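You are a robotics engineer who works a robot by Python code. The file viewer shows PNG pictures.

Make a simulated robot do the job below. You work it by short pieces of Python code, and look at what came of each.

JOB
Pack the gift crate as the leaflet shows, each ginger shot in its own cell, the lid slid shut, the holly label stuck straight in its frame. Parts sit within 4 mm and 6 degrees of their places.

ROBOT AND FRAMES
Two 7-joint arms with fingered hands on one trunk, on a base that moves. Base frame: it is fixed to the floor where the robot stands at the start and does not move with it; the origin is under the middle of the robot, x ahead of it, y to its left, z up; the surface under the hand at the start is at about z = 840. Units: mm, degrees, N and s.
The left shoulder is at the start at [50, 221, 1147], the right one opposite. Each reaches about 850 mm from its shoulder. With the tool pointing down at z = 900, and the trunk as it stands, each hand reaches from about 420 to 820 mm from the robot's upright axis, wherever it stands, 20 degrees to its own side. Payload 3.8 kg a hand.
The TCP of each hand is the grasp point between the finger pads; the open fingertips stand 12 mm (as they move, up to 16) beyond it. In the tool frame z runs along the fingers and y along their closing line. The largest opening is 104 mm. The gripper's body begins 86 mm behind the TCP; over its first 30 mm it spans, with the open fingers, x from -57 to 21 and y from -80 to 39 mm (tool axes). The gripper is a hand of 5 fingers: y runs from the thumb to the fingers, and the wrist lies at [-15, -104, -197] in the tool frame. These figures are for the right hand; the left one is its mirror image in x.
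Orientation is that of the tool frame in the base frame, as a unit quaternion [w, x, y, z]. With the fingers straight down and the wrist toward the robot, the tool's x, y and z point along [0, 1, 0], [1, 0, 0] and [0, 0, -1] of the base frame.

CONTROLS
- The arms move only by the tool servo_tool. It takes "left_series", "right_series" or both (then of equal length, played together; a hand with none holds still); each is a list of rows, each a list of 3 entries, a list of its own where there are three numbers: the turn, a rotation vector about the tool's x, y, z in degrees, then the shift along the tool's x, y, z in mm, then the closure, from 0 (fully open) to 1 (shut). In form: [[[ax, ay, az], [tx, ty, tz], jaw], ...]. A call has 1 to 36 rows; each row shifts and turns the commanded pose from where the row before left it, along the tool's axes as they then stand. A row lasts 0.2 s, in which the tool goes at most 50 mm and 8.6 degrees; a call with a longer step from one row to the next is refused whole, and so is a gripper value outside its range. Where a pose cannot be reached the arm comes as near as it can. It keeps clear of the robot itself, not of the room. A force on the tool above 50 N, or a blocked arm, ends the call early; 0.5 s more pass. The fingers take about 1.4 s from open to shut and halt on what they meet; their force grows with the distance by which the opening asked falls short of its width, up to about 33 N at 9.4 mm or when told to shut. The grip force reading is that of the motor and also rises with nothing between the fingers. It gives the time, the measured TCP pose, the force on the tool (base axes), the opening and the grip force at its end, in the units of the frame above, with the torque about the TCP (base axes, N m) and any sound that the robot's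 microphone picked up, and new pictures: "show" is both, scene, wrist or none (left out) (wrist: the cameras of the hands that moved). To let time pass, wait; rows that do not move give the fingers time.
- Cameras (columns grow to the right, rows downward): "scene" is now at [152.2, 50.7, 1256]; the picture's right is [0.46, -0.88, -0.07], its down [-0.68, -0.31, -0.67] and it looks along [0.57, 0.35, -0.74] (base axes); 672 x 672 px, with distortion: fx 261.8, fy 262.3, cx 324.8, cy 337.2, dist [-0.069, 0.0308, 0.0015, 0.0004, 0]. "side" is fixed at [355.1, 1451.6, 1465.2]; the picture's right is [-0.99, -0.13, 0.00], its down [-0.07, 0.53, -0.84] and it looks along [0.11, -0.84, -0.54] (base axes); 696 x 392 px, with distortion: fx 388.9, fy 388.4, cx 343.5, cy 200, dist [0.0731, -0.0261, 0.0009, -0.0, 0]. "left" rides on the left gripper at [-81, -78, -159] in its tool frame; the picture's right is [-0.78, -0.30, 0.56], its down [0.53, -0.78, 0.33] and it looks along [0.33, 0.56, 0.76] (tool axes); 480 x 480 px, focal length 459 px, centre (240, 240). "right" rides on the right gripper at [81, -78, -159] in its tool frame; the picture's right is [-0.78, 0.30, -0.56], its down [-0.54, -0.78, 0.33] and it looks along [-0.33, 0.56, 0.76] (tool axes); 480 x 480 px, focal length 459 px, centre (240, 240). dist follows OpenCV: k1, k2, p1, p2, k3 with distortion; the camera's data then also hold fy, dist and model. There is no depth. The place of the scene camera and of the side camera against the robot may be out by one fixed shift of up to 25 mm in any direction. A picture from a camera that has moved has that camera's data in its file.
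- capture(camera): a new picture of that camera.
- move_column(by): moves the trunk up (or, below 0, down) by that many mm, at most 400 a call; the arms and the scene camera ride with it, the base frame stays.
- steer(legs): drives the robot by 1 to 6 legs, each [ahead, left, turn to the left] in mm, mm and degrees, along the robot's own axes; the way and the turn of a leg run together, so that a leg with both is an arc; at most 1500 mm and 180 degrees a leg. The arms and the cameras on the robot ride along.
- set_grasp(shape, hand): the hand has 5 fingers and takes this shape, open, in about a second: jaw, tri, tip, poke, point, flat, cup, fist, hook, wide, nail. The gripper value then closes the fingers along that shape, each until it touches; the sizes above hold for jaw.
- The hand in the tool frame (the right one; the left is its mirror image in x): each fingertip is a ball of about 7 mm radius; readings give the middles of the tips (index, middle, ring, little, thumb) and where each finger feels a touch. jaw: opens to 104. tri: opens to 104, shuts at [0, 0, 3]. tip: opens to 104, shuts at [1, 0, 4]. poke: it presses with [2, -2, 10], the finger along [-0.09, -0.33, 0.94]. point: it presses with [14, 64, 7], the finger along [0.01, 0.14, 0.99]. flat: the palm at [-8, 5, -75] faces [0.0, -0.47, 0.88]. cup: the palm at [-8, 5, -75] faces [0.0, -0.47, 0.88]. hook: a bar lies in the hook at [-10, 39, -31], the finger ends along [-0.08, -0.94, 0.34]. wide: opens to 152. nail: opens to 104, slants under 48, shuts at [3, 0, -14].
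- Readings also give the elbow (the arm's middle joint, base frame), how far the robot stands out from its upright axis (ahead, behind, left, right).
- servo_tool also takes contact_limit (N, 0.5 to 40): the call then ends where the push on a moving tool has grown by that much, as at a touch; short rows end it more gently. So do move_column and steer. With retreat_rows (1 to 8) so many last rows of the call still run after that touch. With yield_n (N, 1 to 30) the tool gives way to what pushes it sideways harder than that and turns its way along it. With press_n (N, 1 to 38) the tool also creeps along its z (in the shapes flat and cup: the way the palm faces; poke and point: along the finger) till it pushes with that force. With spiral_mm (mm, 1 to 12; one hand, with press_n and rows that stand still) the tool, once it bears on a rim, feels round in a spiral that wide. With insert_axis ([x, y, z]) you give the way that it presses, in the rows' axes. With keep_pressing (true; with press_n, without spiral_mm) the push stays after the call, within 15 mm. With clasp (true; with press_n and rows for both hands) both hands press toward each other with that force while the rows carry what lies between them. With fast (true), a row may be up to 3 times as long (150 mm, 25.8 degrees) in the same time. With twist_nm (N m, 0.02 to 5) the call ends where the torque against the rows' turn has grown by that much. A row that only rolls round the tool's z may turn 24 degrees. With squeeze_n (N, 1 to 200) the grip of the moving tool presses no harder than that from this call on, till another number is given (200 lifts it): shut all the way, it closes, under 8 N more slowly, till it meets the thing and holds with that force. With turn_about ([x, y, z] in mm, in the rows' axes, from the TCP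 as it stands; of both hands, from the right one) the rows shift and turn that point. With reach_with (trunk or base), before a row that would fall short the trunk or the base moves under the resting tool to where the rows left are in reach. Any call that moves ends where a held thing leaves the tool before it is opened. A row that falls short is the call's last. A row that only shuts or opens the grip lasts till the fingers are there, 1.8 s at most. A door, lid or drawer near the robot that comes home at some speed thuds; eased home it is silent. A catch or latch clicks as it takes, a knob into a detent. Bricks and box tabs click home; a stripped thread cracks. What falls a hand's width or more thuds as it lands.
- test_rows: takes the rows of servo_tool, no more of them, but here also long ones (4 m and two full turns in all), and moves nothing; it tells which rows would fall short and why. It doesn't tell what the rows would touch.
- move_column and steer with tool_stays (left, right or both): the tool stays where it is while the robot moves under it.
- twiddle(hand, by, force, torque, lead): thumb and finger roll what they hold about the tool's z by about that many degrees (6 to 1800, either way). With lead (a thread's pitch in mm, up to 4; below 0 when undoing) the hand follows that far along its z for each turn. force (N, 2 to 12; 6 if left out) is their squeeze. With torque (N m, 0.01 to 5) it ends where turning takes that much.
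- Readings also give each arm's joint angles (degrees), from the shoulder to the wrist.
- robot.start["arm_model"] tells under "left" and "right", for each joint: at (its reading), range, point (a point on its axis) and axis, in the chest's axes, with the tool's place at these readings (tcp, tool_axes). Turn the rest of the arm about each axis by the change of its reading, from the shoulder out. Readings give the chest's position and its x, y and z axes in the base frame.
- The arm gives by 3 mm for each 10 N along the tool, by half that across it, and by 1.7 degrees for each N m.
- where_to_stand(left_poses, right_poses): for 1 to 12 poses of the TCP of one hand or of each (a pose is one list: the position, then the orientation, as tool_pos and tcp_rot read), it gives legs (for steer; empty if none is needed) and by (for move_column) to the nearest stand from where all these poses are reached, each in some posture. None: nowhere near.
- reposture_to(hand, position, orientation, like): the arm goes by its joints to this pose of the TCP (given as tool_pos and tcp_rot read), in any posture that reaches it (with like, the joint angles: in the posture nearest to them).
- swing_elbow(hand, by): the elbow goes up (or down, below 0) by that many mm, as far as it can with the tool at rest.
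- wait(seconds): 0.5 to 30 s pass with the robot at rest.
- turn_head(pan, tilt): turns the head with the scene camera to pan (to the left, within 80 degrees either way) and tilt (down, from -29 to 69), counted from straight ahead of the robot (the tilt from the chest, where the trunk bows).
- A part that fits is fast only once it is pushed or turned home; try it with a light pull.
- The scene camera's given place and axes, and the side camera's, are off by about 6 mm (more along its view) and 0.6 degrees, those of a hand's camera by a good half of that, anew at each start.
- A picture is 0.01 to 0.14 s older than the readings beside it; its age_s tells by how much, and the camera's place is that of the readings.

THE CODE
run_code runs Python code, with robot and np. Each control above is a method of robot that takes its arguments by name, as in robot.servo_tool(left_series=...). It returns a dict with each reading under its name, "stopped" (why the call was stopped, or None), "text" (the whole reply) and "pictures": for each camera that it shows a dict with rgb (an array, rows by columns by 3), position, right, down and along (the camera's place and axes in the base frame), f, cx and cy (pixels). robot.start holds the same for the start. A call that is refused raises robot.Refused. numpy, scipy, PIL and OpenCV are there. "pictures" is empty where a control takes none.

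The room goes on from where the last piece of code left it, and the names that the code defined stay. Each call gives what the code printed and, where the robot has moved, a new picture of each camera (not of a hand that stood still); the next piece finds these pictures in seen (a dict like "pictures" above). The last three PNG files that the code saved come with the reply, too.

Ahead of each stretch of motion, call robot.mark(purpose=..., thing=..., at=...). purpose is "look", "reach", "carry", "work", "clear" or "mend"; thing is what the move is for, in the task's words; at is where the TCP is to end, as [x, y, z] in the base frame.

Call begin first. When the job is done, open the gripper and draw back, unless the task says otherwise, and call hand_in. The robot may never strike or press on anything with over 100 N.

Request:
begin()

```text
The code runs in /workdir/runs/start0.
time_s: 0.0
left_tool_pos: [355.8, 452.4, 1080.2]
left_tcp_rot: [0.0, 0.707, 0.707, 0.0]
left_wrist_force: [-0.7, -0.1, 0.5]
left_moment: [0.01, 0.0, 0.01]
left_width: 103.7
left_grasp_force: 0.0
left_shape: jaw
left_fingertips: [[-6.4, 58.2, 2.8], [11.0, 59.4, 3.4], [27.9, 59.9, -0.1], [43.1, 57.1, -18.9], [0.3, -58.7, 2.2]]
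left_joint angles: [4.8, 57.6, 52.6, 124.3, 73.4, -109.2, 7.6]
left_elbow: [57.8, 480.2, 1006.0]
right_tool_pos: [494.8, 54.1, 1143.7]
right_tcp_rot: [0.0, 0.707, 0.707, 0.0]
right_wrist_force: [0.3, 1.0, -0.8]
right_moment: [0.03, -0.02, 0.0]
right_width: 103.4
right_grasp_force: 0.1
right_shape: jaw
right_fingertips: [[5.8, 57.3, 2.9], [-11.4, 58.4, 3.8], [-28.5, 59.1, 0.2], [-42.7, 57.3, -18.9], [-0.1, -58.7, 1.6]]
right_joint angles: [107.0, 11.8, -66.9, 92.8, -117.8, 106.2, -108.7]
right_elbow: [334.4, -257.7, 1203.3]
trunk travel left (down, up): [-225.0, 231.0]
robot x, y, heading: [-0.1, 1.6, -0.3]
stands out: [572.0, 316.0, 545.0, 322.0]
chest position: [10.8, 0.2, 1151.7]
chest axes: [[0.99, 0.0, -0.141], [0.0, 1.0, -0.0001], [0.141, 0.0001, 0.99]]
head pan, tilt: [28.0, 41.0]
at 0 s; pictures: scene, right, left, side
```

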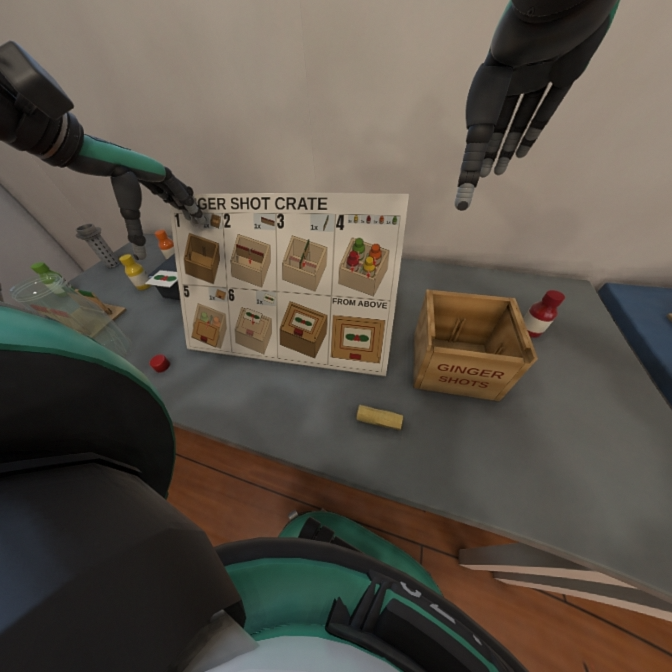

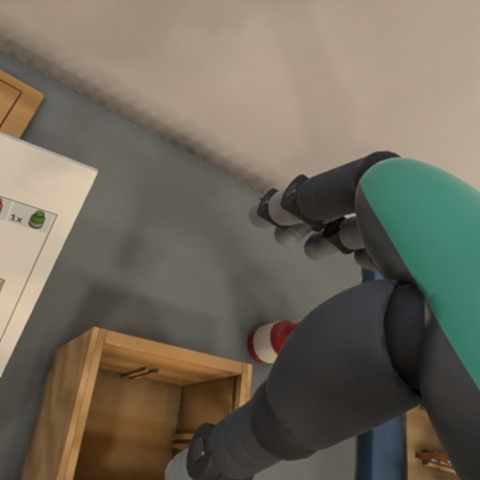

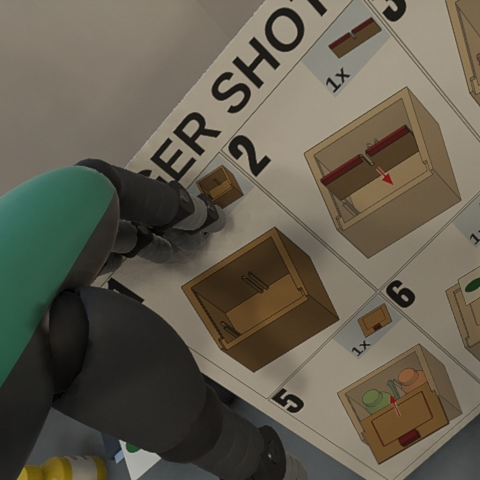

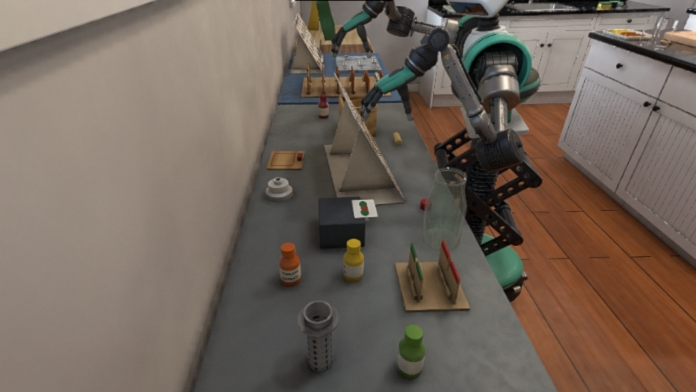

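```python
import cv2, json
from PIL import Image
S=robot.start
print(S.keys())
for k,p in S['pictures'].items():
    print(k,{a:(b if a!='rgb' else b.shape) for a,b in p.items()})
def crop(rgb,x0,y0,x1,y1,s,name):
    im=Image.fromarray(rgb[y0:y1,x0:x1]).resize((int((x1-x0)*s),int((y1-y0)*s)),Image.BICUBIC); im.save(name)
crop(S['pictures']['scene']['rgb'],165,185,425,385,5,'a.png')
crop(S['pictures']['side']['rgb'],240,60,520,392,4,'b.png')
print(S['arm_model'])
```

```text
dict_keys(['stopped', 'text', 'time_s', 'left_tool_pos', 'left_tcp_rot', 'left_wrist_force', 'left_moment', 'left_width', 'left_grasp_force', 'left_shape', 'left_fingertips', 'left_joint angles', 'left_elbow', 'right_tool_pos', 'right_tcp_rot', 'right_wrist_force', 'right_moment', 'right_width', 'right_grasp_force', 'right_shape', 'right_fingertips', 'right_joint angles', 'right_elbow', 'trunk travel left (down, up)', 'robot x, y, heading', 'stands out', 'chest position', 'chest axes', 'head pan, tilt', 'pictures', 'arm_model'])
scene {'position': array([ 152.2,   50.7, 1256. ]), 'right': array([ 0.4645, -0.8831, -0.0661]), 'down': array([-0.6797, -0.3077, -0.6659]), 'along': array([ 0.5677,  0.3542, -0.7431]), 'f': 261.8, 'cx': 324.8, 'cy': 337.2, 'fy': 262.3, 'dist': array([-0.069 ,  0.0308,  0.0015,  0.0004,  0.    ]), 'model': 'radial', 'age_s': 0.036, 'rgb': (672, 672, 3)}
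right {'position': array([ 416.6,  135.3, 1302.9]), 'right': array([ 0.2972, -0.7762,  0.5561]), 'down': array([-0.777 , -0.5351, -0.3315]), 'along': array([ 0.5549, -0.3336, -0.7621]), 'f': 458.8, 'cx': 240.0, 'cy': 240.0, 'age_s': 0.044, 'rgb': (480, 480, 3)}
left {'position': array([ 275.7,  370.7, 1239.4]), 'right': array([-0.2965, -0.7763, -0.5562]), 'down': array([-0.7767,  0.5349, -0.3326]), 'along': array([ 0.5558,  0.3333, -0.7616]), 'f': 458.8, 'cx': 240.0, 'cy': 240.0, 'age_s': 0.043, 'rgb': (480, 480, 3)}
side {'position': array([ 355.1, 1451.6, 1465.2]), 'right': array([-0.9918, -0.1275,  0.    ]), 'down': array([-0.0688,  0.5347, -0.8422]), 'along': array([ 0.1074, -0.8353, -0.5391]), 'f': 388.9, 'cx': 343.5, 'cy': 200.0, 'fy': 388.4, 'dist': array([ 0.0731, -0.0261,  0.0009, -0.    ,  0.    ]), 'model': 'radial', 'age_s': 0.062, 'rgb': (392, 696, 3)}
{'left': {'at': [4.77, 57.58, 52.65, 124.34, 73.4, -109.2, 7.57], 'range': [[-66.0, 170.0], [-23.0, 147.0], [-147.0, 147.0], [2.0, 144.0], [-164.0, 164.0], [-115.0, 115.0], [-172.0, 172.0]], 'point': [[39.7, 151.9, 0.2], [39.7, 220.9, 0.3], [43.6, 294.9, -46.5], [69.0, 480.1, -134.4], [124.1, 494.8, -41.5], [219.5, 467.0, 158.2], [258.5, 467.0, 119.3]], 'axis': [[0.0, -1.0, -0.0001], [0.9965, 0.0, 0.0834], [-0.0447, -0.8442, 0.5341], [0.8349, -0.3252, -0.4441], [-0.4278, 0.1244, -0.8953], [-0.0934, -0.9913, -0.0931], [-0.7084, 0.0005, 0.7058]], 'slides': [False, False, False, False, False, False, False], 'tcp': [350.7, 451.9, -22.4], 'tool_axes': [[0.0004, 1.0, -0.0003], [0.99, -0.0004, 0.141], [0.141, -0.0003, -0.99]]}, 'right': {'at': [107.01, 11.84, -66.94, 92.81, -117.76, 106.19, -108.72], 'range': [[-66.0, 170.0], [-23.0, 147.0], [-147.0, 147.0], [2.0, 144.0], [-164.0, 164.0], [-115.0, 115.0], [-172.0, 172.0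]], 'point': [[39.7, -152.2, 0.2], [39.7, -221.3, 0.2], [121.7, -239.2, 25.3], [315.0, -254.6, 96.6], [344.8, -163.9, 149.3], [349.2, 39.0, 241.9], [388.2, 39.0, 203.1]], 'axis': [[0.0, -1.0, -0.0001], [0.2927, 0.0001, -0.9562], [0.9358, -0.2053, 0.2865], [-0.3462, -0.3835, 0.8562], [0.0199, 0.9094, 0.4154], [-0.6688, 0.321, -0.6706], [0.7081, 0.0003, -0.7061]], 'slides': [False, False, False, False, False, False, False], 'tcp': [480.4, 54.0, 61.3], 'tool_axes': [[-0.0002, 1.0, 0.0002], [0.9901, 0.0002, 0.1406], [0.1406, 0.0003, -0.9901]]}}
at 0 s; pictures: a.png, b.png
```

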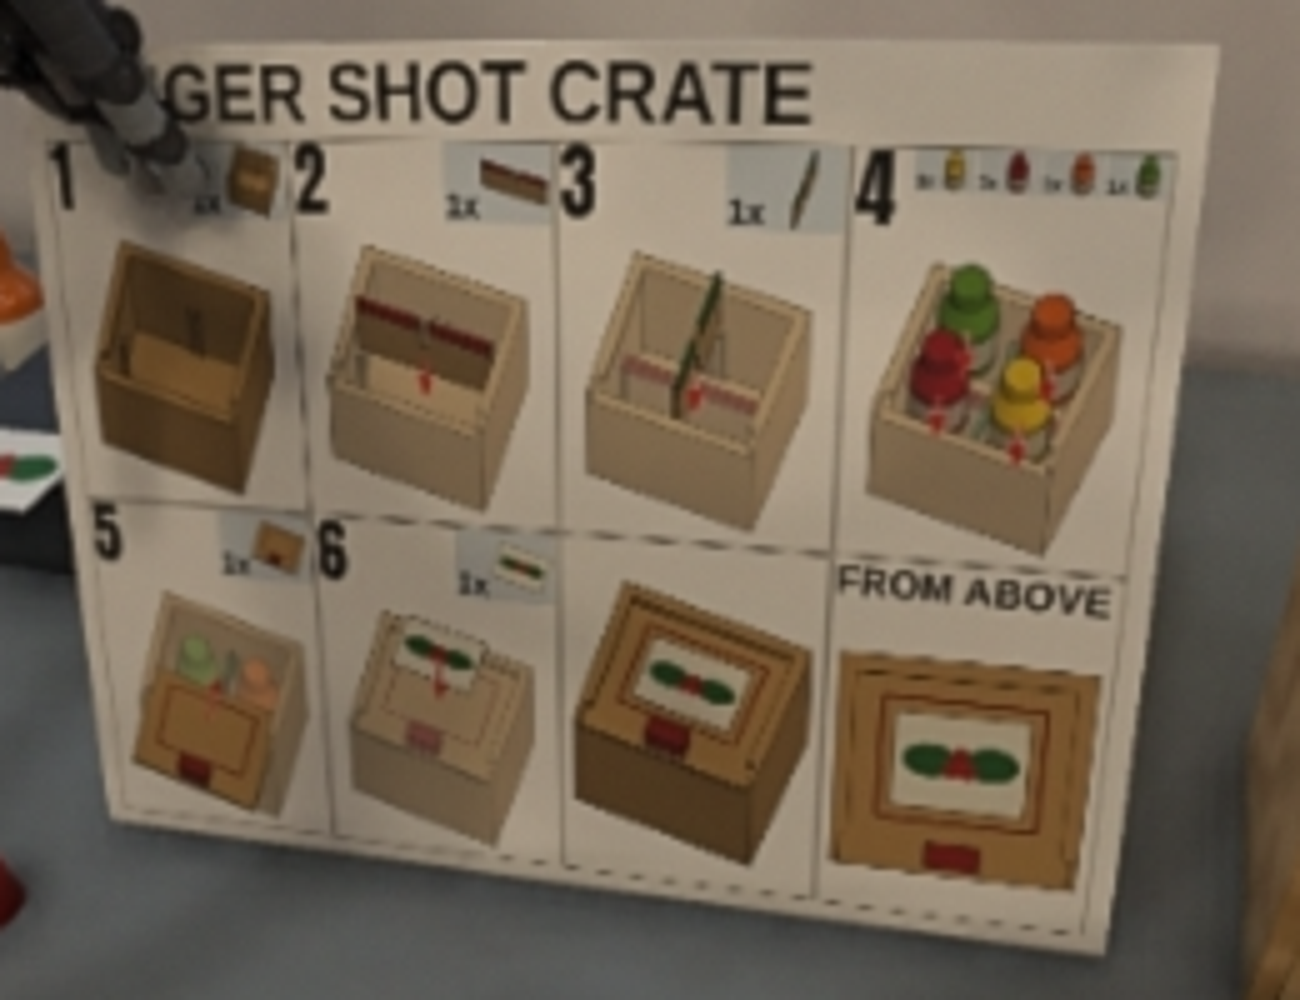

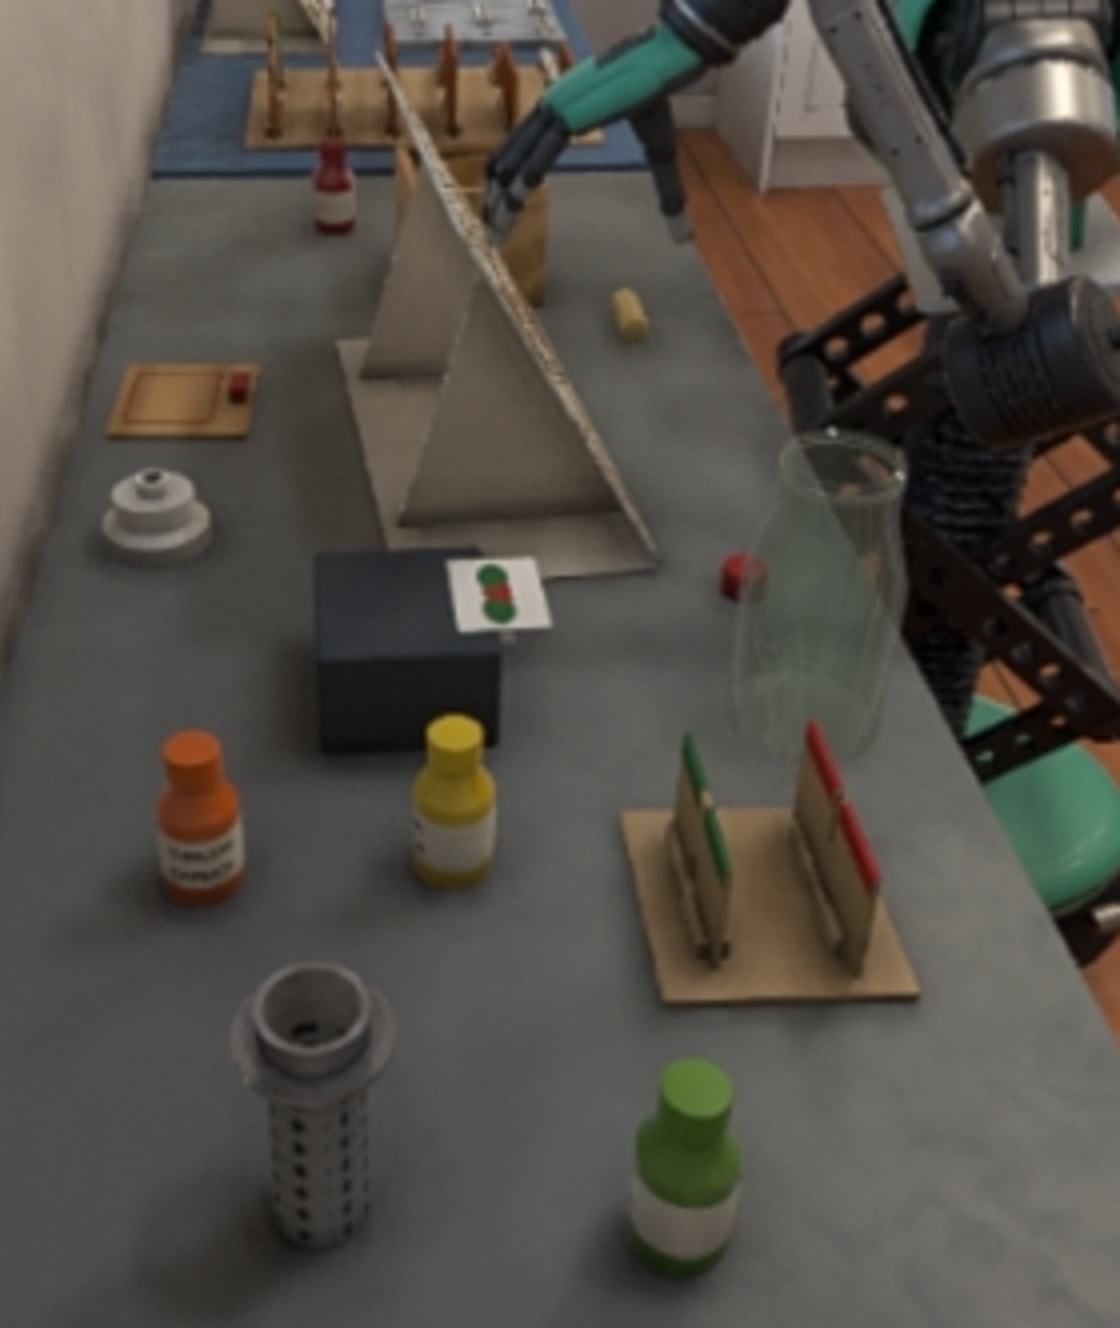

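```python
from scipy.spatial.transform import Rotation as Rot
from scipy.optimize import least_squares
from PIL import ImageDraw
np.set_printoptions(precision=1,suppress=True,linewidth=160)
def Kd(p):
    K=np.array([[p['f'],0,p['cx']],[0,p.get('fy',p['f']),p['cy']],[0,0,1.]])
    d=np.array(p.get('dist',np.zeros(5)),float)
    return K,d
def Rc(p): return np.array([p['right'],p['down'],p['along']],float).T
def ray(p,u,v):
    K,d=Kd(p)
    x=cv2.undistortPointsIter(np.array([[[u,v]]],float),K,d,None,None,(3,100,1e-9))[0,0] if hasattr(cv2,'undistortPointsIter') else cv2.undistortPoints(np.array([[[u,v]]],float),K,d)[0,0]
    r=Rc(p)@np.array([x[0],x[1],1]); return np.array(p['position'],float),r/np.linalg.norm(r)
def onz(p,u,v,z):
    o,r=ray(p,u,v); return o+r*(z-o[2])/r[2]
def proj(p,P):
    P=np.atleast_2d(np.array(P,float)); K,d=Kd(p)
    c=(P-np.array(p['position']))@Rc(p)
    uv,_=cv2.projectPoints(c,np.zeros(3),np.zeros(3),K,d); return uv[:,0,:]
def tri(*obs):
    A=np.zeros((3,3));b=np.zeros(3);rs=[]
    for p,u,v in obs:
        o,r=ray(p,u,v);M=np.eye(3)-np.outer(r,r);A+=M;b+=M@o;rs.append((o,M))
    X=np.linalg.solve(A,b); return X,[round(float(np.linalg.norm(M@(X-o))),1) for o,M in rs]
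def zoom(p,x0,y0,x1,y1,s,name,pts=None,grid=10,lines=None,gain=1.0):
    rgb=p['rgb'] if isinstance(p,dict) else p
    a=np.clip(rgb[y0:y1,x0:x1].astype(float)*gain,0,255).astype(np.uint8)
    im=Image.fromarray(a).resize((int(a.shape[1]*s),int(a.shape[0]*s)),Image.BICUBIC); d=ImageDraw.Draw(im)
    f=lambda u,v:((u-x0+.5)*s,(v-y0+.5)*s)
    if grid:
        for x in range(-(-x0//grid)*grid,x1,grid):
            X=f(x,0)[0]; d.line([X,0,X,8],fill=(255,255,0)); d.text((X+2,8),str(x),fill=(255,255,0))
        for y in range(-(-y0//grid)*grid,y1,grid):
            Y=f(0,y)[1]; d.line([0,Y,8,Y],fill=(255,255,0)); d.text((10,Y-4),str(y),fill=(255,255,0))
    if pts is not None:
        for u,v in pts:
            X,Y=f(u,v); d.ellipse([X-2,Y-2,X+2,Y+2],outline=(0,255,255))
    if lines is not None:
        for L in lines:
            d.line([f(*q) for q in L],fill=(0,255,255),width=1)
    im.save(name)
P0=S['pictures']; sc0=P0['scene']; sd0=P0['side']
for n,uv in dict(red=(323,117),lid1=(272,151),lid2=(304,151),lid3=(302,168),lid4=(267,168),orange=(290,280),yellow=(353,276),green=(410,370),board1=(395.5,262),board2=(406,310),board3=(469,309),blk1=(320,247),blk2=(364,246),glass=(443,238),cork=(397,139),cap=(425,205),white=(279,194),filt=(320,364),leaf1=(324,145),leaf2=(404,202),edge1=(412,103),edge2=(520,315),wall=(278,104),wall2=(242,222)).items():
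    print(n,onz(sd0,*uv,840))
for n,uv in dict(cr_bl=(416,388),cr_br=(499,402),red=(534,333),cork=(380,420),leafl=(187,349),leafr=(386,376),edge1=(175,423),edge2=(450,520),cap=(160,366)).items():
    print(n,onz(sc0,*uv,840))
zoom(sc0,400,270,580,420,7,'a.png')
zoom(P0['right'],0,300,320,480,4,'b.png',grid=20)
zoom(P0['left'],160,0,480,480,3,'c.png',grid=20)
```

```text
red [ 657.9 -186.9  840. ]
lid1 [784.9 182.6 840. ]
lid2 [667.9 167.  840. ]
lid3 [646.3 299.5 840. ]
lid4 [764.3 315.  840. ]
orange [556.4 829.4 840. ]
yellow [417.2 799.  840. ]
green [ 293.2 1017.5  840. ]
board1 [321.9 738.9 840. ]
board2 [298.6 883.  840. ]
board3 [170.8 862.4 840. ]
blk1 [510.1 707.2 840. ]
blk2 [401.2 689.3 840. ]
glass [202.4 630.3 840. ]
cork [327.7  13.5 840. ]
cap [240.6 479.4 840. ]
white [679.1 474.2 840. ]
filt [ 452.  1026.7  840. ]
leaf1 [603.4 105.1 840. ]
leaf2 [301.1 470.9 840. ]
edge1 [ 262.  -424.9  840. ]
edge2 [ 72.4 863.7 840. ]
wall [ 901.8 -328.3  840. ]
wall2 [740.  628.6 840. ]
cr_bl [429.9  43.1 840. ]
cr_br [462.3 -91.5 840. ]
red [ 661.9 -144.7  840. ]
cork [345.5  80.2 840. ]
leafl [314.5 509.4 840. ]
leafr [431.6  99.8 840. ]
edge1 [182.6 395.9 840. ]
edge2 [254.5 -49.8 840. ]
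cap [255.3 528.2 840. ]
at 0 s; pictures: a.png, b.png, c.png
```

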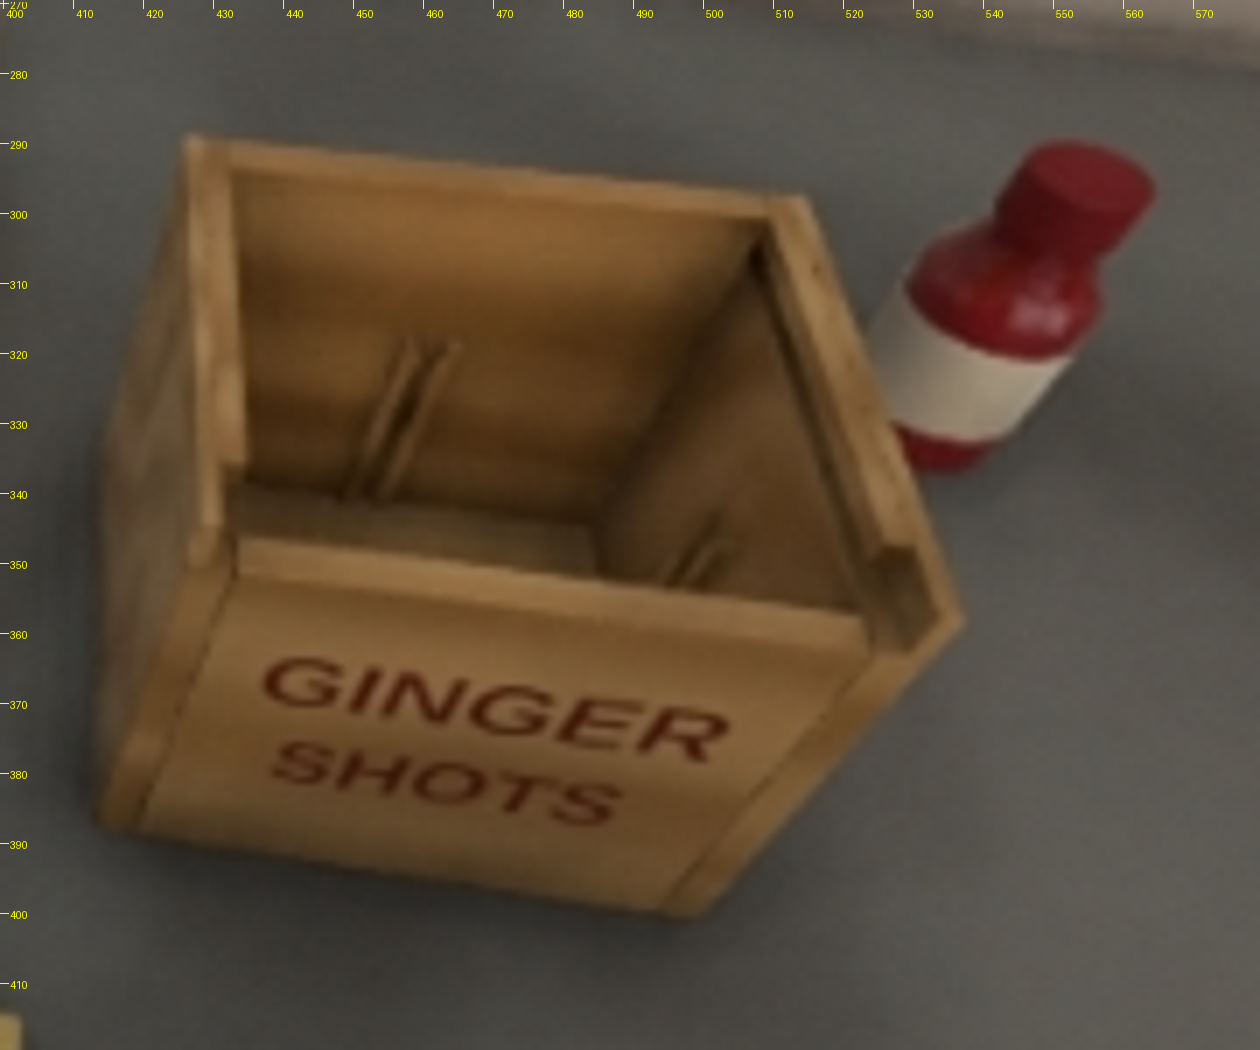

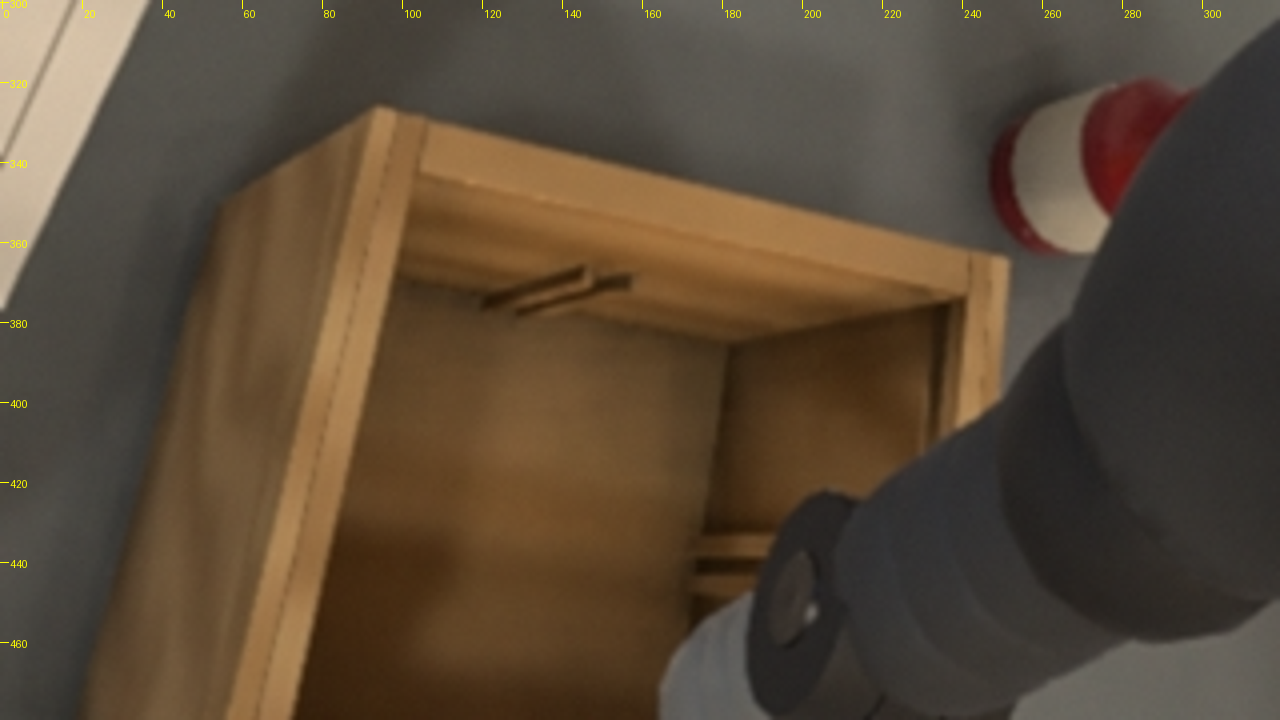

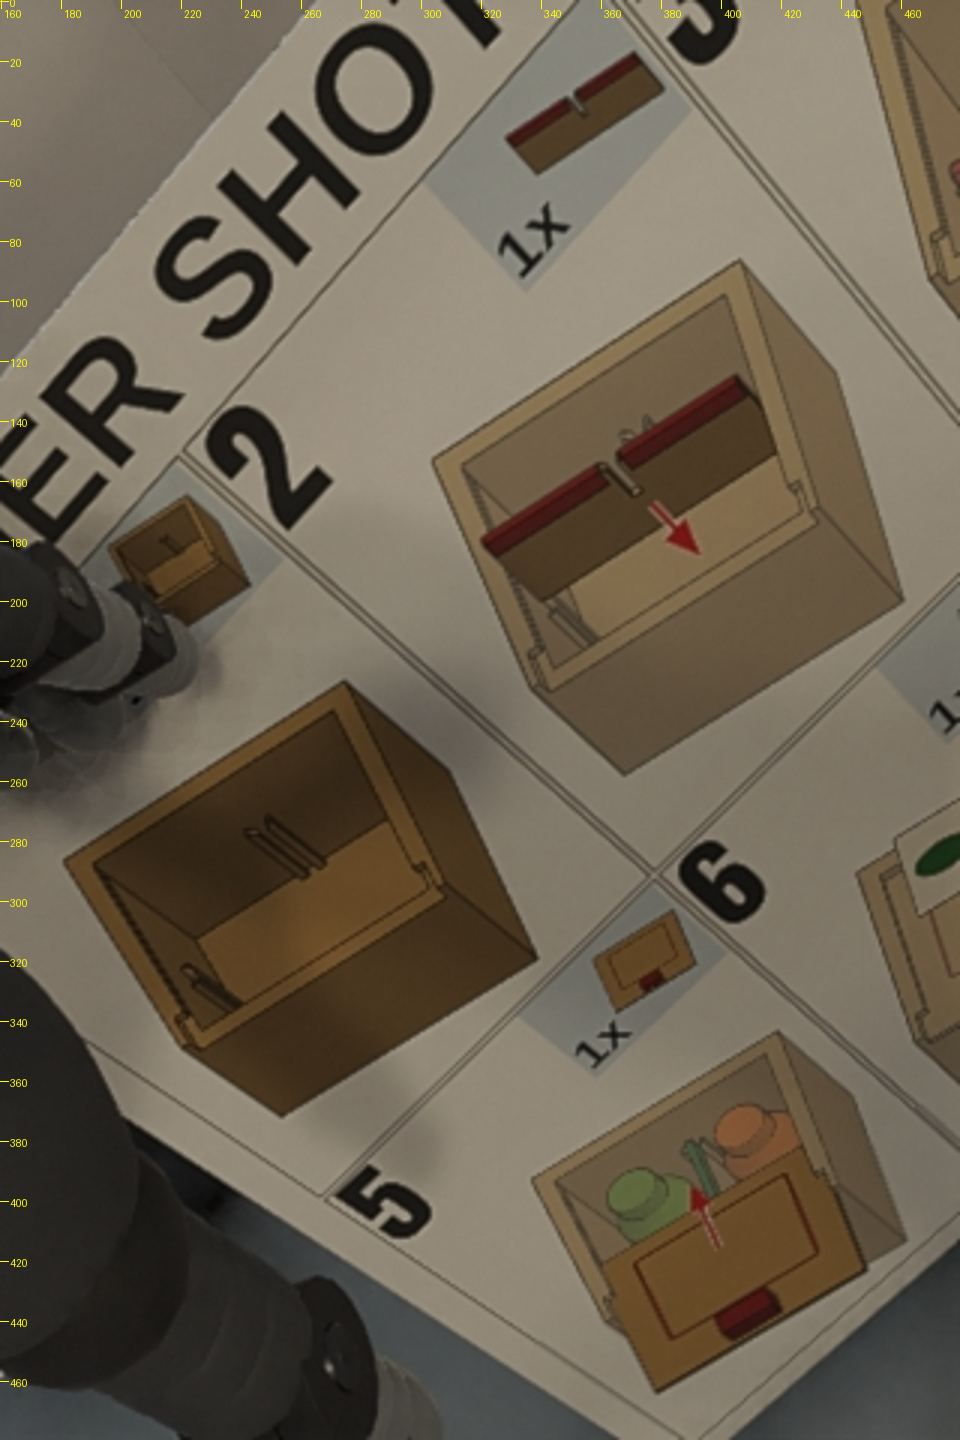

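```python
def Rq(q): return Rot.from_quat([q[1],q[2],q[3],q[0]]).as_matrix()
def qR(R):
    q=Rot.from_matrix(R).as_quat(); return [q[3],q[0],q[1],q[2]]
def tips(r,h): return np.array(r[h+'_tool_pos'])+np.array(r[h+'_fingertips'])@Rq(r[h+'_tcp_rot']).T
r0=P0['right']
print(tri((sc0,426.3,289),(r0,93.5,326)))
print(tri((sc0,514.5,297.7),(r0,251.5,364)))
print(tri((sc0,484,344.5),(r0,182,385)))
print(onz(r0,54,351,840), onz(r0,182,385,846))
tr,tl=tips(S,'right'),tips(S,'left')
zoom(sc0,430,100,570,230,7,'a.png',pts=proj(sc0,tr))
zoom(sc0,60,150,260,340,6,'b.png',pts=proj(sc0,tl))
zoom(sd0,320,0,440,150,8,'c.png',pts=proj(sd0,np.r_[tl,tr]))
print(proj(sc0,tr),proj(sc0,tl),proj(sd0,np.r_[tl,tr]))
```

```text
(array([514.9,  77.3, 989.2]), [0.3, 0.3])
(array([548. , -49.7, 989.6]), [1.0, 1.0])
(array([536.7, -43.1, 887.8]), [0.7, 0.7])
[523.4  71.  840. ] [549.1 -62.  846. ]
[[472.9 179. ]
 [487.8 181. ]
 [504.6 179. ]
 [526.5 161.6]
 [465.3 215.6]] [[194.4 227.9]
 [188.  226.5]
 [180.6 223. ]
 [168.2 211.5]
 [129.4 263.9]] [[369.3 120.6]
 [368.4 123.2]
 [367.7 124.3]
 [368.6 119.6]
 [413.2 123.2]
 [338.3  60.4]
 [338.7  59.5]
 [339.2  57.2]
 [340.2  50.6]
 [371.9  60.6]]
at 0 s; pictures: a.png, b.png, c.png
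```

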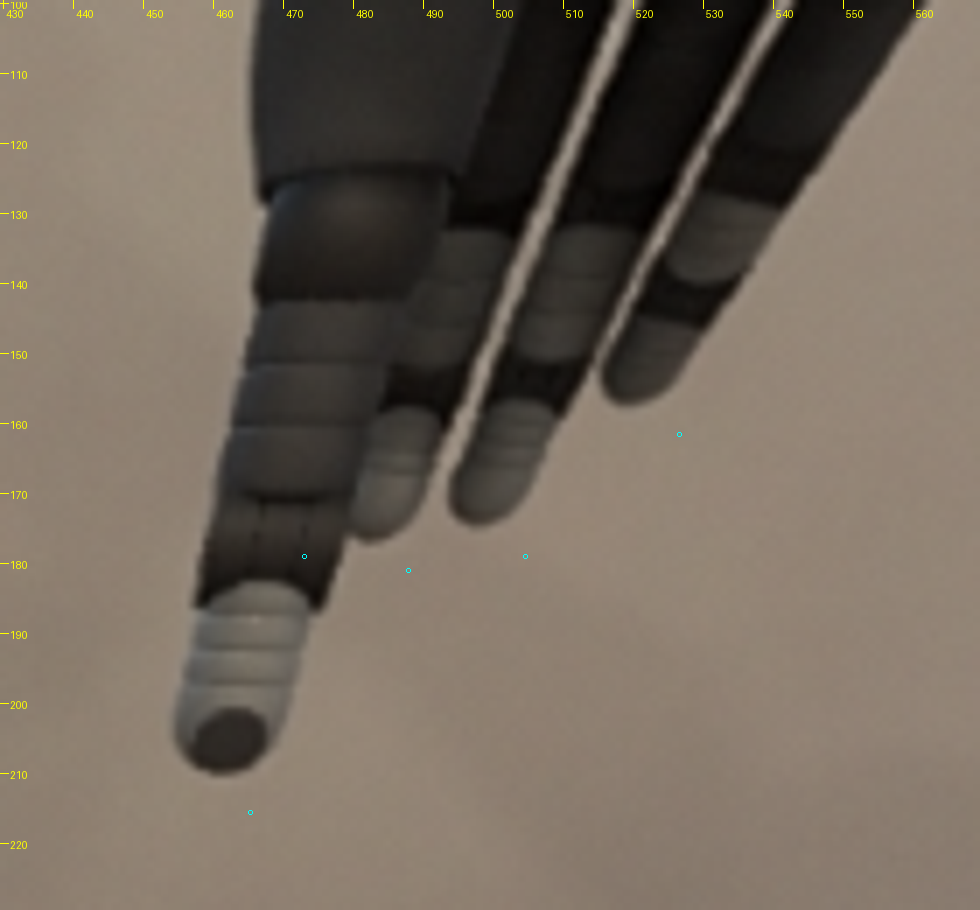

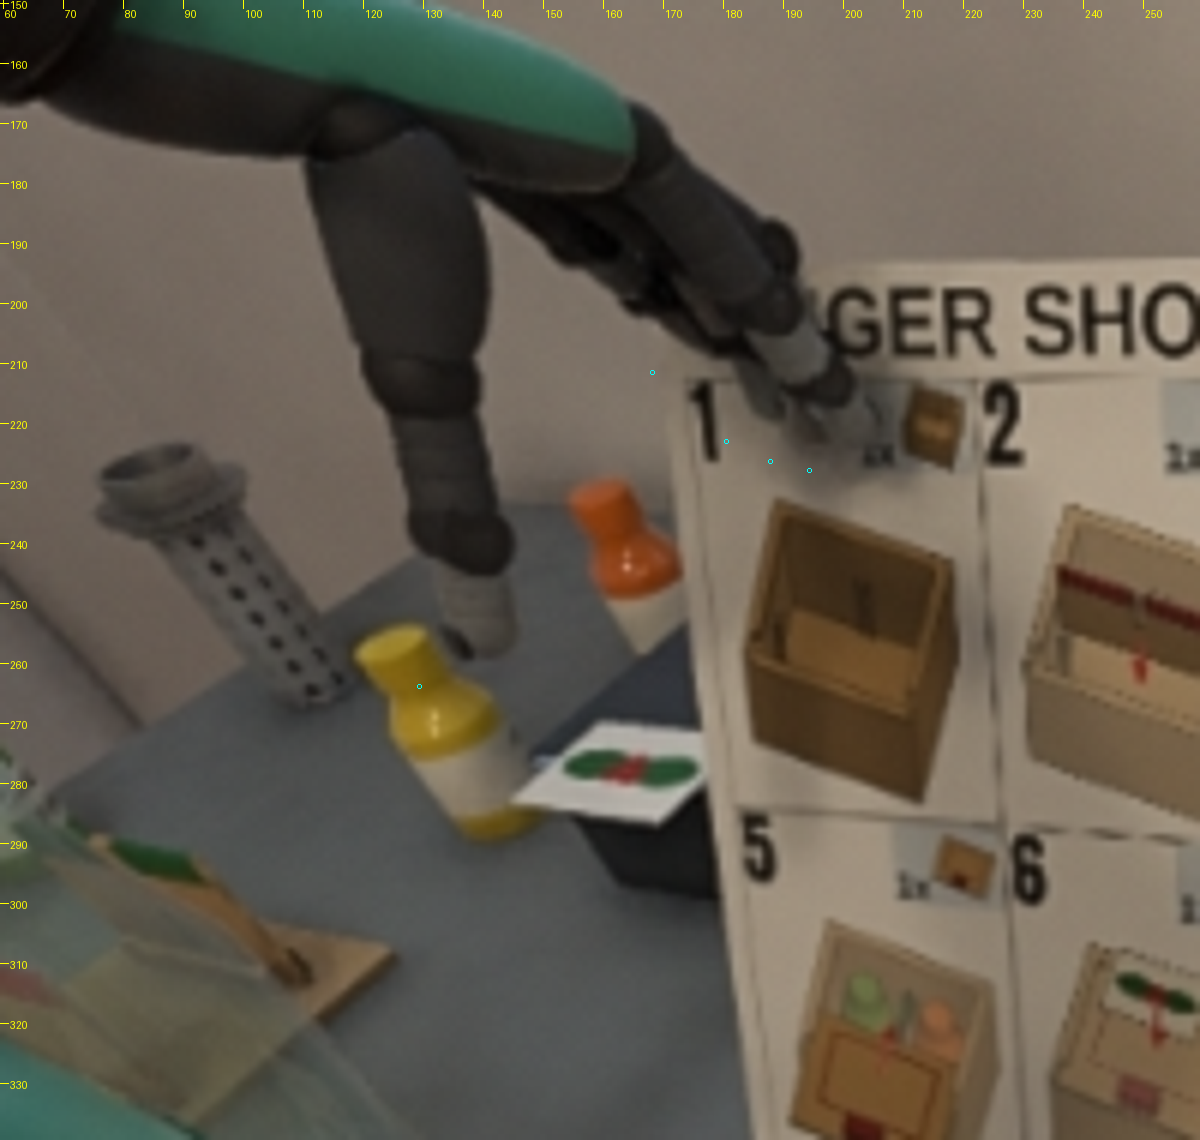

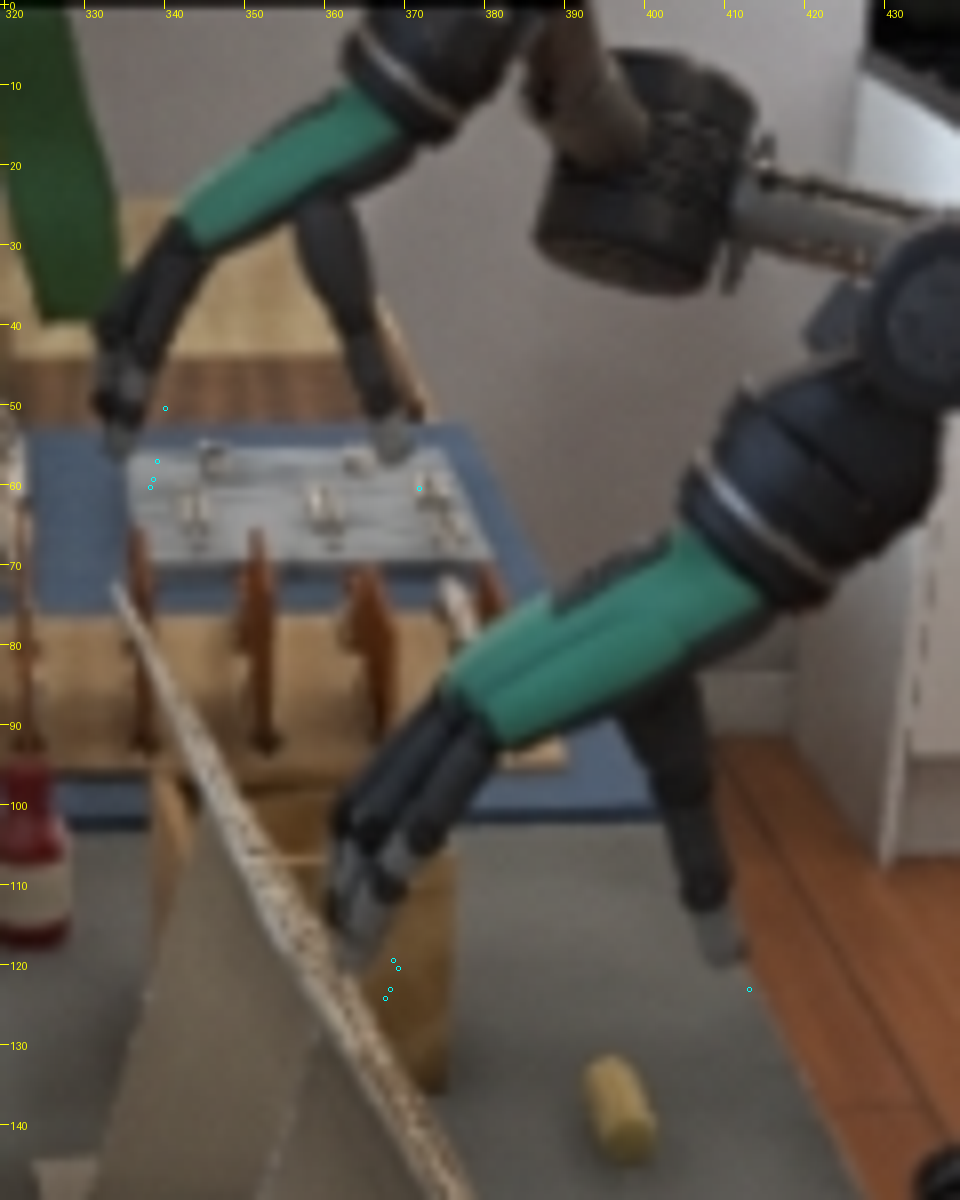

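```python
def adj(p,sh,rv):
    q=dict(p); R=Rc(p)@Rot.from_rotvec(np.radians(rv)).as_matrix()
    q['position']=np.array(p['position'])+sh; q['right'],q['down'],q['along']=R.T; return q
def Rz(a): return Rot.from_euler('z',a,degrees=True).as_matrix()
def res(x,ret=False):
    sh=x[0:3]; sc=adj(sc0,sh+x[3:6],x[6:9]); sd=adj(sd0,sh+x[9:12],x[12:15]); rr=adj(r0,x[15:18],x[18:21])
    cx,cy,yaw,W,D,H,zt=x[21:28]
    C=lambda a,b,c:np.array([cx,cy,zt])+Rz(yaw)@np.array([a,b,c])
    e=[]
    for cam,P,uv,s in [(sc,tr[4],(462,202.5),1),(sc,tr[1],(483.5,171.5),1),(sc,tr[2],(498.7,169.3),1),(sc,tr[3],(520.3,152.2),1),(sc,tl[4],(139.3,252.5),1),(sc,tl[0],(203.5,220),1.5),
        (sd,tr[4],(368.8,54.7),.7),(sd,tl[4],(409.6,117.3),.7),(sd,tr[0],(334.7,54.5),1),
        (sc,C(D/2,W/2,H),(426.3,289),.7),(sc,C(D/2,-W/2,H),(514.5,297.7),.7),(sc,C(-D/2,W/2,0),(413,387.5),.7),(sc,C(-D/2,-W/2,0),(499.5,400.7),.7),(sc,C(-D/2,-W/2,H),(537,358.3),.7),(sc,C(-D/2,W/2,H),(427.5,344.5),1.5),
        (rr,C(D/2,W/2,H),(93.5,326),1),(rr,C(D/2,-W/2,H),(251.5,364),1),(rr,C(D/2,W/2,0),(54,351),1.5),(sd,C(-D/2,W/2,0),(375.5,136),1.5)]:
        e+=list((proj(cam,P)[0]-uv)/s)
    # shared points on the table
    for a,b,zz in [((159,361),(425.3,203),zt+14),((380.3,416.5),(397,138),zt+11),((187.5,349),(404.3,201.5),zt+2),((125.5,309),(395.5,262.5),zt+4)]:
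        X=onz(sc,*a,zz); e+=list((proj(sd,X)[0]-b)/2)
    X,d=tri((sc,125.3,257.5),(sd,353.7,244)); e+=[np.linalg.norm(proj(sd,X)[0]-(353.7,244))]
    e+=list(sh/15)+list(x[3:6]/4)+list(x[6:9]/.4)+list(x[9:12]/4)+list(x[12:15]/.4)+list(x[15:18]/2)+list(x[18:21]/.25)+[(zt-840)/4]
    return (sc,sd,rr) if ret else np.array(e)
x0=np.r_[np.zeros(21),500,0,13,135,135,130,840]
o=least_squares(res,x0); print(o.x,o.cost); print(o.fun)
sc,sd,rr=res(o.x,True); CAL=o.x.copy()
zt=CAL[27]
for n,uv in dict(red=(323,117),lid1=(272,151),lid2=(305,151),lid3=(302,168.5),lid4=(267,168.5),orange=(290,280),yellow=(353,276),green=(410,370),board1=(395.5,262.5),board2=(406,310),board3=(469,309),blk1=(320,247),blk2=(364,246),glass=(443,238),cork=(397,139),cap=(425,205),white=(279,194),filt=(320,364),leaf1=(324,145),leaf2=(404,202),edge1=(412,103),edge2=(520,315),wall=(278,104),wall2=(242,222)).items():
    print(n,onz(sd,*uv,zt))
for n,uv in dict(red=(534,331),cork=(380,420),leafl=(187,349),leafr=(386,376),edge1=(175,423),edge2=(450,520),cap=(160,366)).items():
    print(n,onz(sc,*uv,zt))
print('yellow top',tri((sc,125.3,257.5),(sd,353.7,244)))
print('orange top',tri((sc,159.5,232),(sd,288,247)))
print('red top',tri((sc,555,294),(sd,323,95)))
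print('leaflet top right',tri((sc,408.5,193.5),(sd,334,72.5)))
print('label',tri((sc,145,283),(sd,377.7,216.5)),tri((sc,169,286.5),(sd,373.5,199)),tri((sc,160,269.5),(sd,354.5,217.5)))
```

```text
[-19.7  -7.2  -4.6  -4.4  -0.9   2.4  -0.1  -0.    0.    3.    0.4  -2.7  -0.5  -0.3   0.1   0.5   0.4  -0.6   0.1  -0.    0.1 481.2 -13.   14.6 143.7 127.8
 119.5 840.7] 7.22990257228788
[-0.7 -0.3  0.2  0.1  1.   0.2 -0.1  0.1  0.6  0.1 -1.5 -0.4  0.2  0.  -0.5  0.3  0.3  0.2 -0.4  0.2  0.   0.2 -0.2  0.  -0.2  0.1  0.4 -0.2  0.5 -0.3  0.2
  0.1 -0.4  0.1  0.1 -0.5  0.1 -0.1 -0.  -0.2 -0.  -0.2  0.5 -0.1 -0.2  0.2  0.5 -1.3 -0.5 -0.3 -1.1 -0.2  0.6 -0.3 -0.1  0.1  0.7  0.1 -0.7 -1.2 -0.8  0.4
  0.3  0.2 -0.3  0.3 -0.2  0.3  0.2]
red [ 638.6 -131.5  840.7]
lid1 [762.7 218.4 840.7]
lid2 [645.1 203.6 840.7]
lid3 [627.  334.  840.7]
lid4 [741.9 348.4 840.7]
orange [540.  841.6 840.7]
yellow [403.7 812.2 840.7]
green [ 281.5 1024.5  840.7]
board1 [310.7 755.8 840.7]
board2 [287.4 893.7 840.7]
board3 [162.5 873.8 840.7]
blk1 [494.8 723.2 840.7]
blk2 [388.3 706.  840.7]
glass [194.7 649.5 840.7]
cork [318.9  60.  840.7]
cap [232.6 504.3 840.7]
white [660.  498.1 840.7]
filt [ 437.3 1033.6  840.7]
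leaf1 [585.9 145.4 840.7]
leaf2 [291.4 496.  840.7]
edge1 [ 257.3 -352.1  840.7]
edge2 [ 66.5 875.  840.7]
wall [ 874.4 -266.5  840.7]
wall2 [719.9 646.8 840.7]
red [ 638.3 -150.8  840.7]
cork [319.   72.  840.7]
leafl [288.3 497.9 840.7]
leafr [404.3  91.4 840.7]
edge1 [157.3 385.5 840.7]
edge2 [228.8 -57.  840.7]
cap [229.5 516.8 840.7]
yellow top (array([404. , 810.9, 932. ]), [1.0, 1.0])
orange top (array([538.1, 839.4, 933.8]), [0.9, 0.9])
red top (array([ 637.3, -140.4,  934.5]), [1.2, 1.2])
leaflet top right (array([ 545.9,  133.5, 1103. ]), [1.9, 1.9])
label (array([360.5, 680.9, 915. ]), [1.3, 1.3]) (array([374.8, 606.9, 915.9]), [0.5, 0.5]) (array([414.9, 692.8, 915.7]), [1.2, 1.2])
at 0 s; pictures: none, as the robot has not moved
```

```python
zoom(sd,385,230,480,320,11,'a.png',grid=5)
zoom(sd,255,135,395,255,8,'b.png',grid=10)
print('rib back L top',tri((sc,457.5,318.5),(rr,145.5,367)))
print('rib back R top',tri((sc,464,319),(rr,156.5,369)))
print('rib back L bot',tri((sc,448.5,340.5),(rr,120,376)))
print('rib back R bot',tri((sc,453.5,341.5),(rr,129,378)))
CR=dict(c=np.array([CAL[21],CAL[22],zt]),yaw=CAL[23])
def toC(P): return (np.array(P)-CR['c'])@Rz(CR['yaw'])
def fromC(P): return CR['c']+np.array(P,float)@Rz(CR['yaw']).T
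for n,a,b in [('ribL top',(457.5,318.5),(145.5,367)),('ribR top',(464,319),(156.5,369)),('ribL bot',(448.5,340.5),(120,376)),('ribR bot',(453.5,341.5),(129,378)),('floor corner',(484,344.5),(182,385)),('inner top L',(432.5,294.5),(103,343)),('inner top R',(509,300.5),(240,374))]:
    X,d=tri((sc,*a),(rr,*b)); print(n,toC(X),d)
for uv in [(106,329),(103,343),(242,362),(240,374),(98.5,328),(247,363),(57,478),(65,478),(73,478)]:
    print(uv,toC(onz(rr,*uv,zt+119.5)))
for uv in [(434.5,335.5),(431,335.5),(525,347.5),(530,347.5),(534,357)]:
    print(uv,toC(onz(sc,*uv,zt+119.5)))
```

```text
rib back L top (array([530.5,   6. , 910. ]), [0.1, 0.1])
rib back R top (array([533.5,  -4.5, 910.2]), [0.4, 0.4])
rib back L bot (array([528.8,   6. , 850.5]), [0.6, 0.6])
rib back R bot (array([531.2,  -3.5, 849.4]), [0.6, 0.6])
ribL top [52.5  6.  69.3] [0.1, 0.1]
ribR top [52.8 -4.9 69.5] [0.4, 0.4]
ribL bot [50.9  6.4  9.8] [0.6, 0.6]
ribR bot [50.8 -3.4  8.7] [0.6, 0.6]
floor corner [ 54.3 -62.2   7.6] [0.1, 0.1]
inner top L [ 54.   61.1 116.8] [0.3, 0.3]
inner top R [ 53.  -60.2 121.1] [0.1, 0.1]
(106, 329) [ 64.   62.3 119.5]
(103, 343) [ 53.3  62.2 119.5]
(242, 362) [ 63.9 -62.1 119.5]
(240, 374) [ 53.3 -61.1 119.5]
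(98.5, 328) [ 63.4  68.  119.5]
(247, 363) [ 64.  -67.4 119.5]
(57, 478) [-36.9  71.7 119.5]
(65, 478) [-36.5  66.6 119.5]
(73, 478) [-36.1  61.5 119.5]
(434.5, 335.5) [-45.5  62.4 119.5]
(431, 335.5) [-46.3  67.4 119.5]
(525, 347.5) [-47.  -60.7 119.5]
(530, 347.5) [-45.8 -67.4 119.5]
(534, 357) [-62.6 -68.1 119.5]
at 0 s; pictures: a.png, b.png
```

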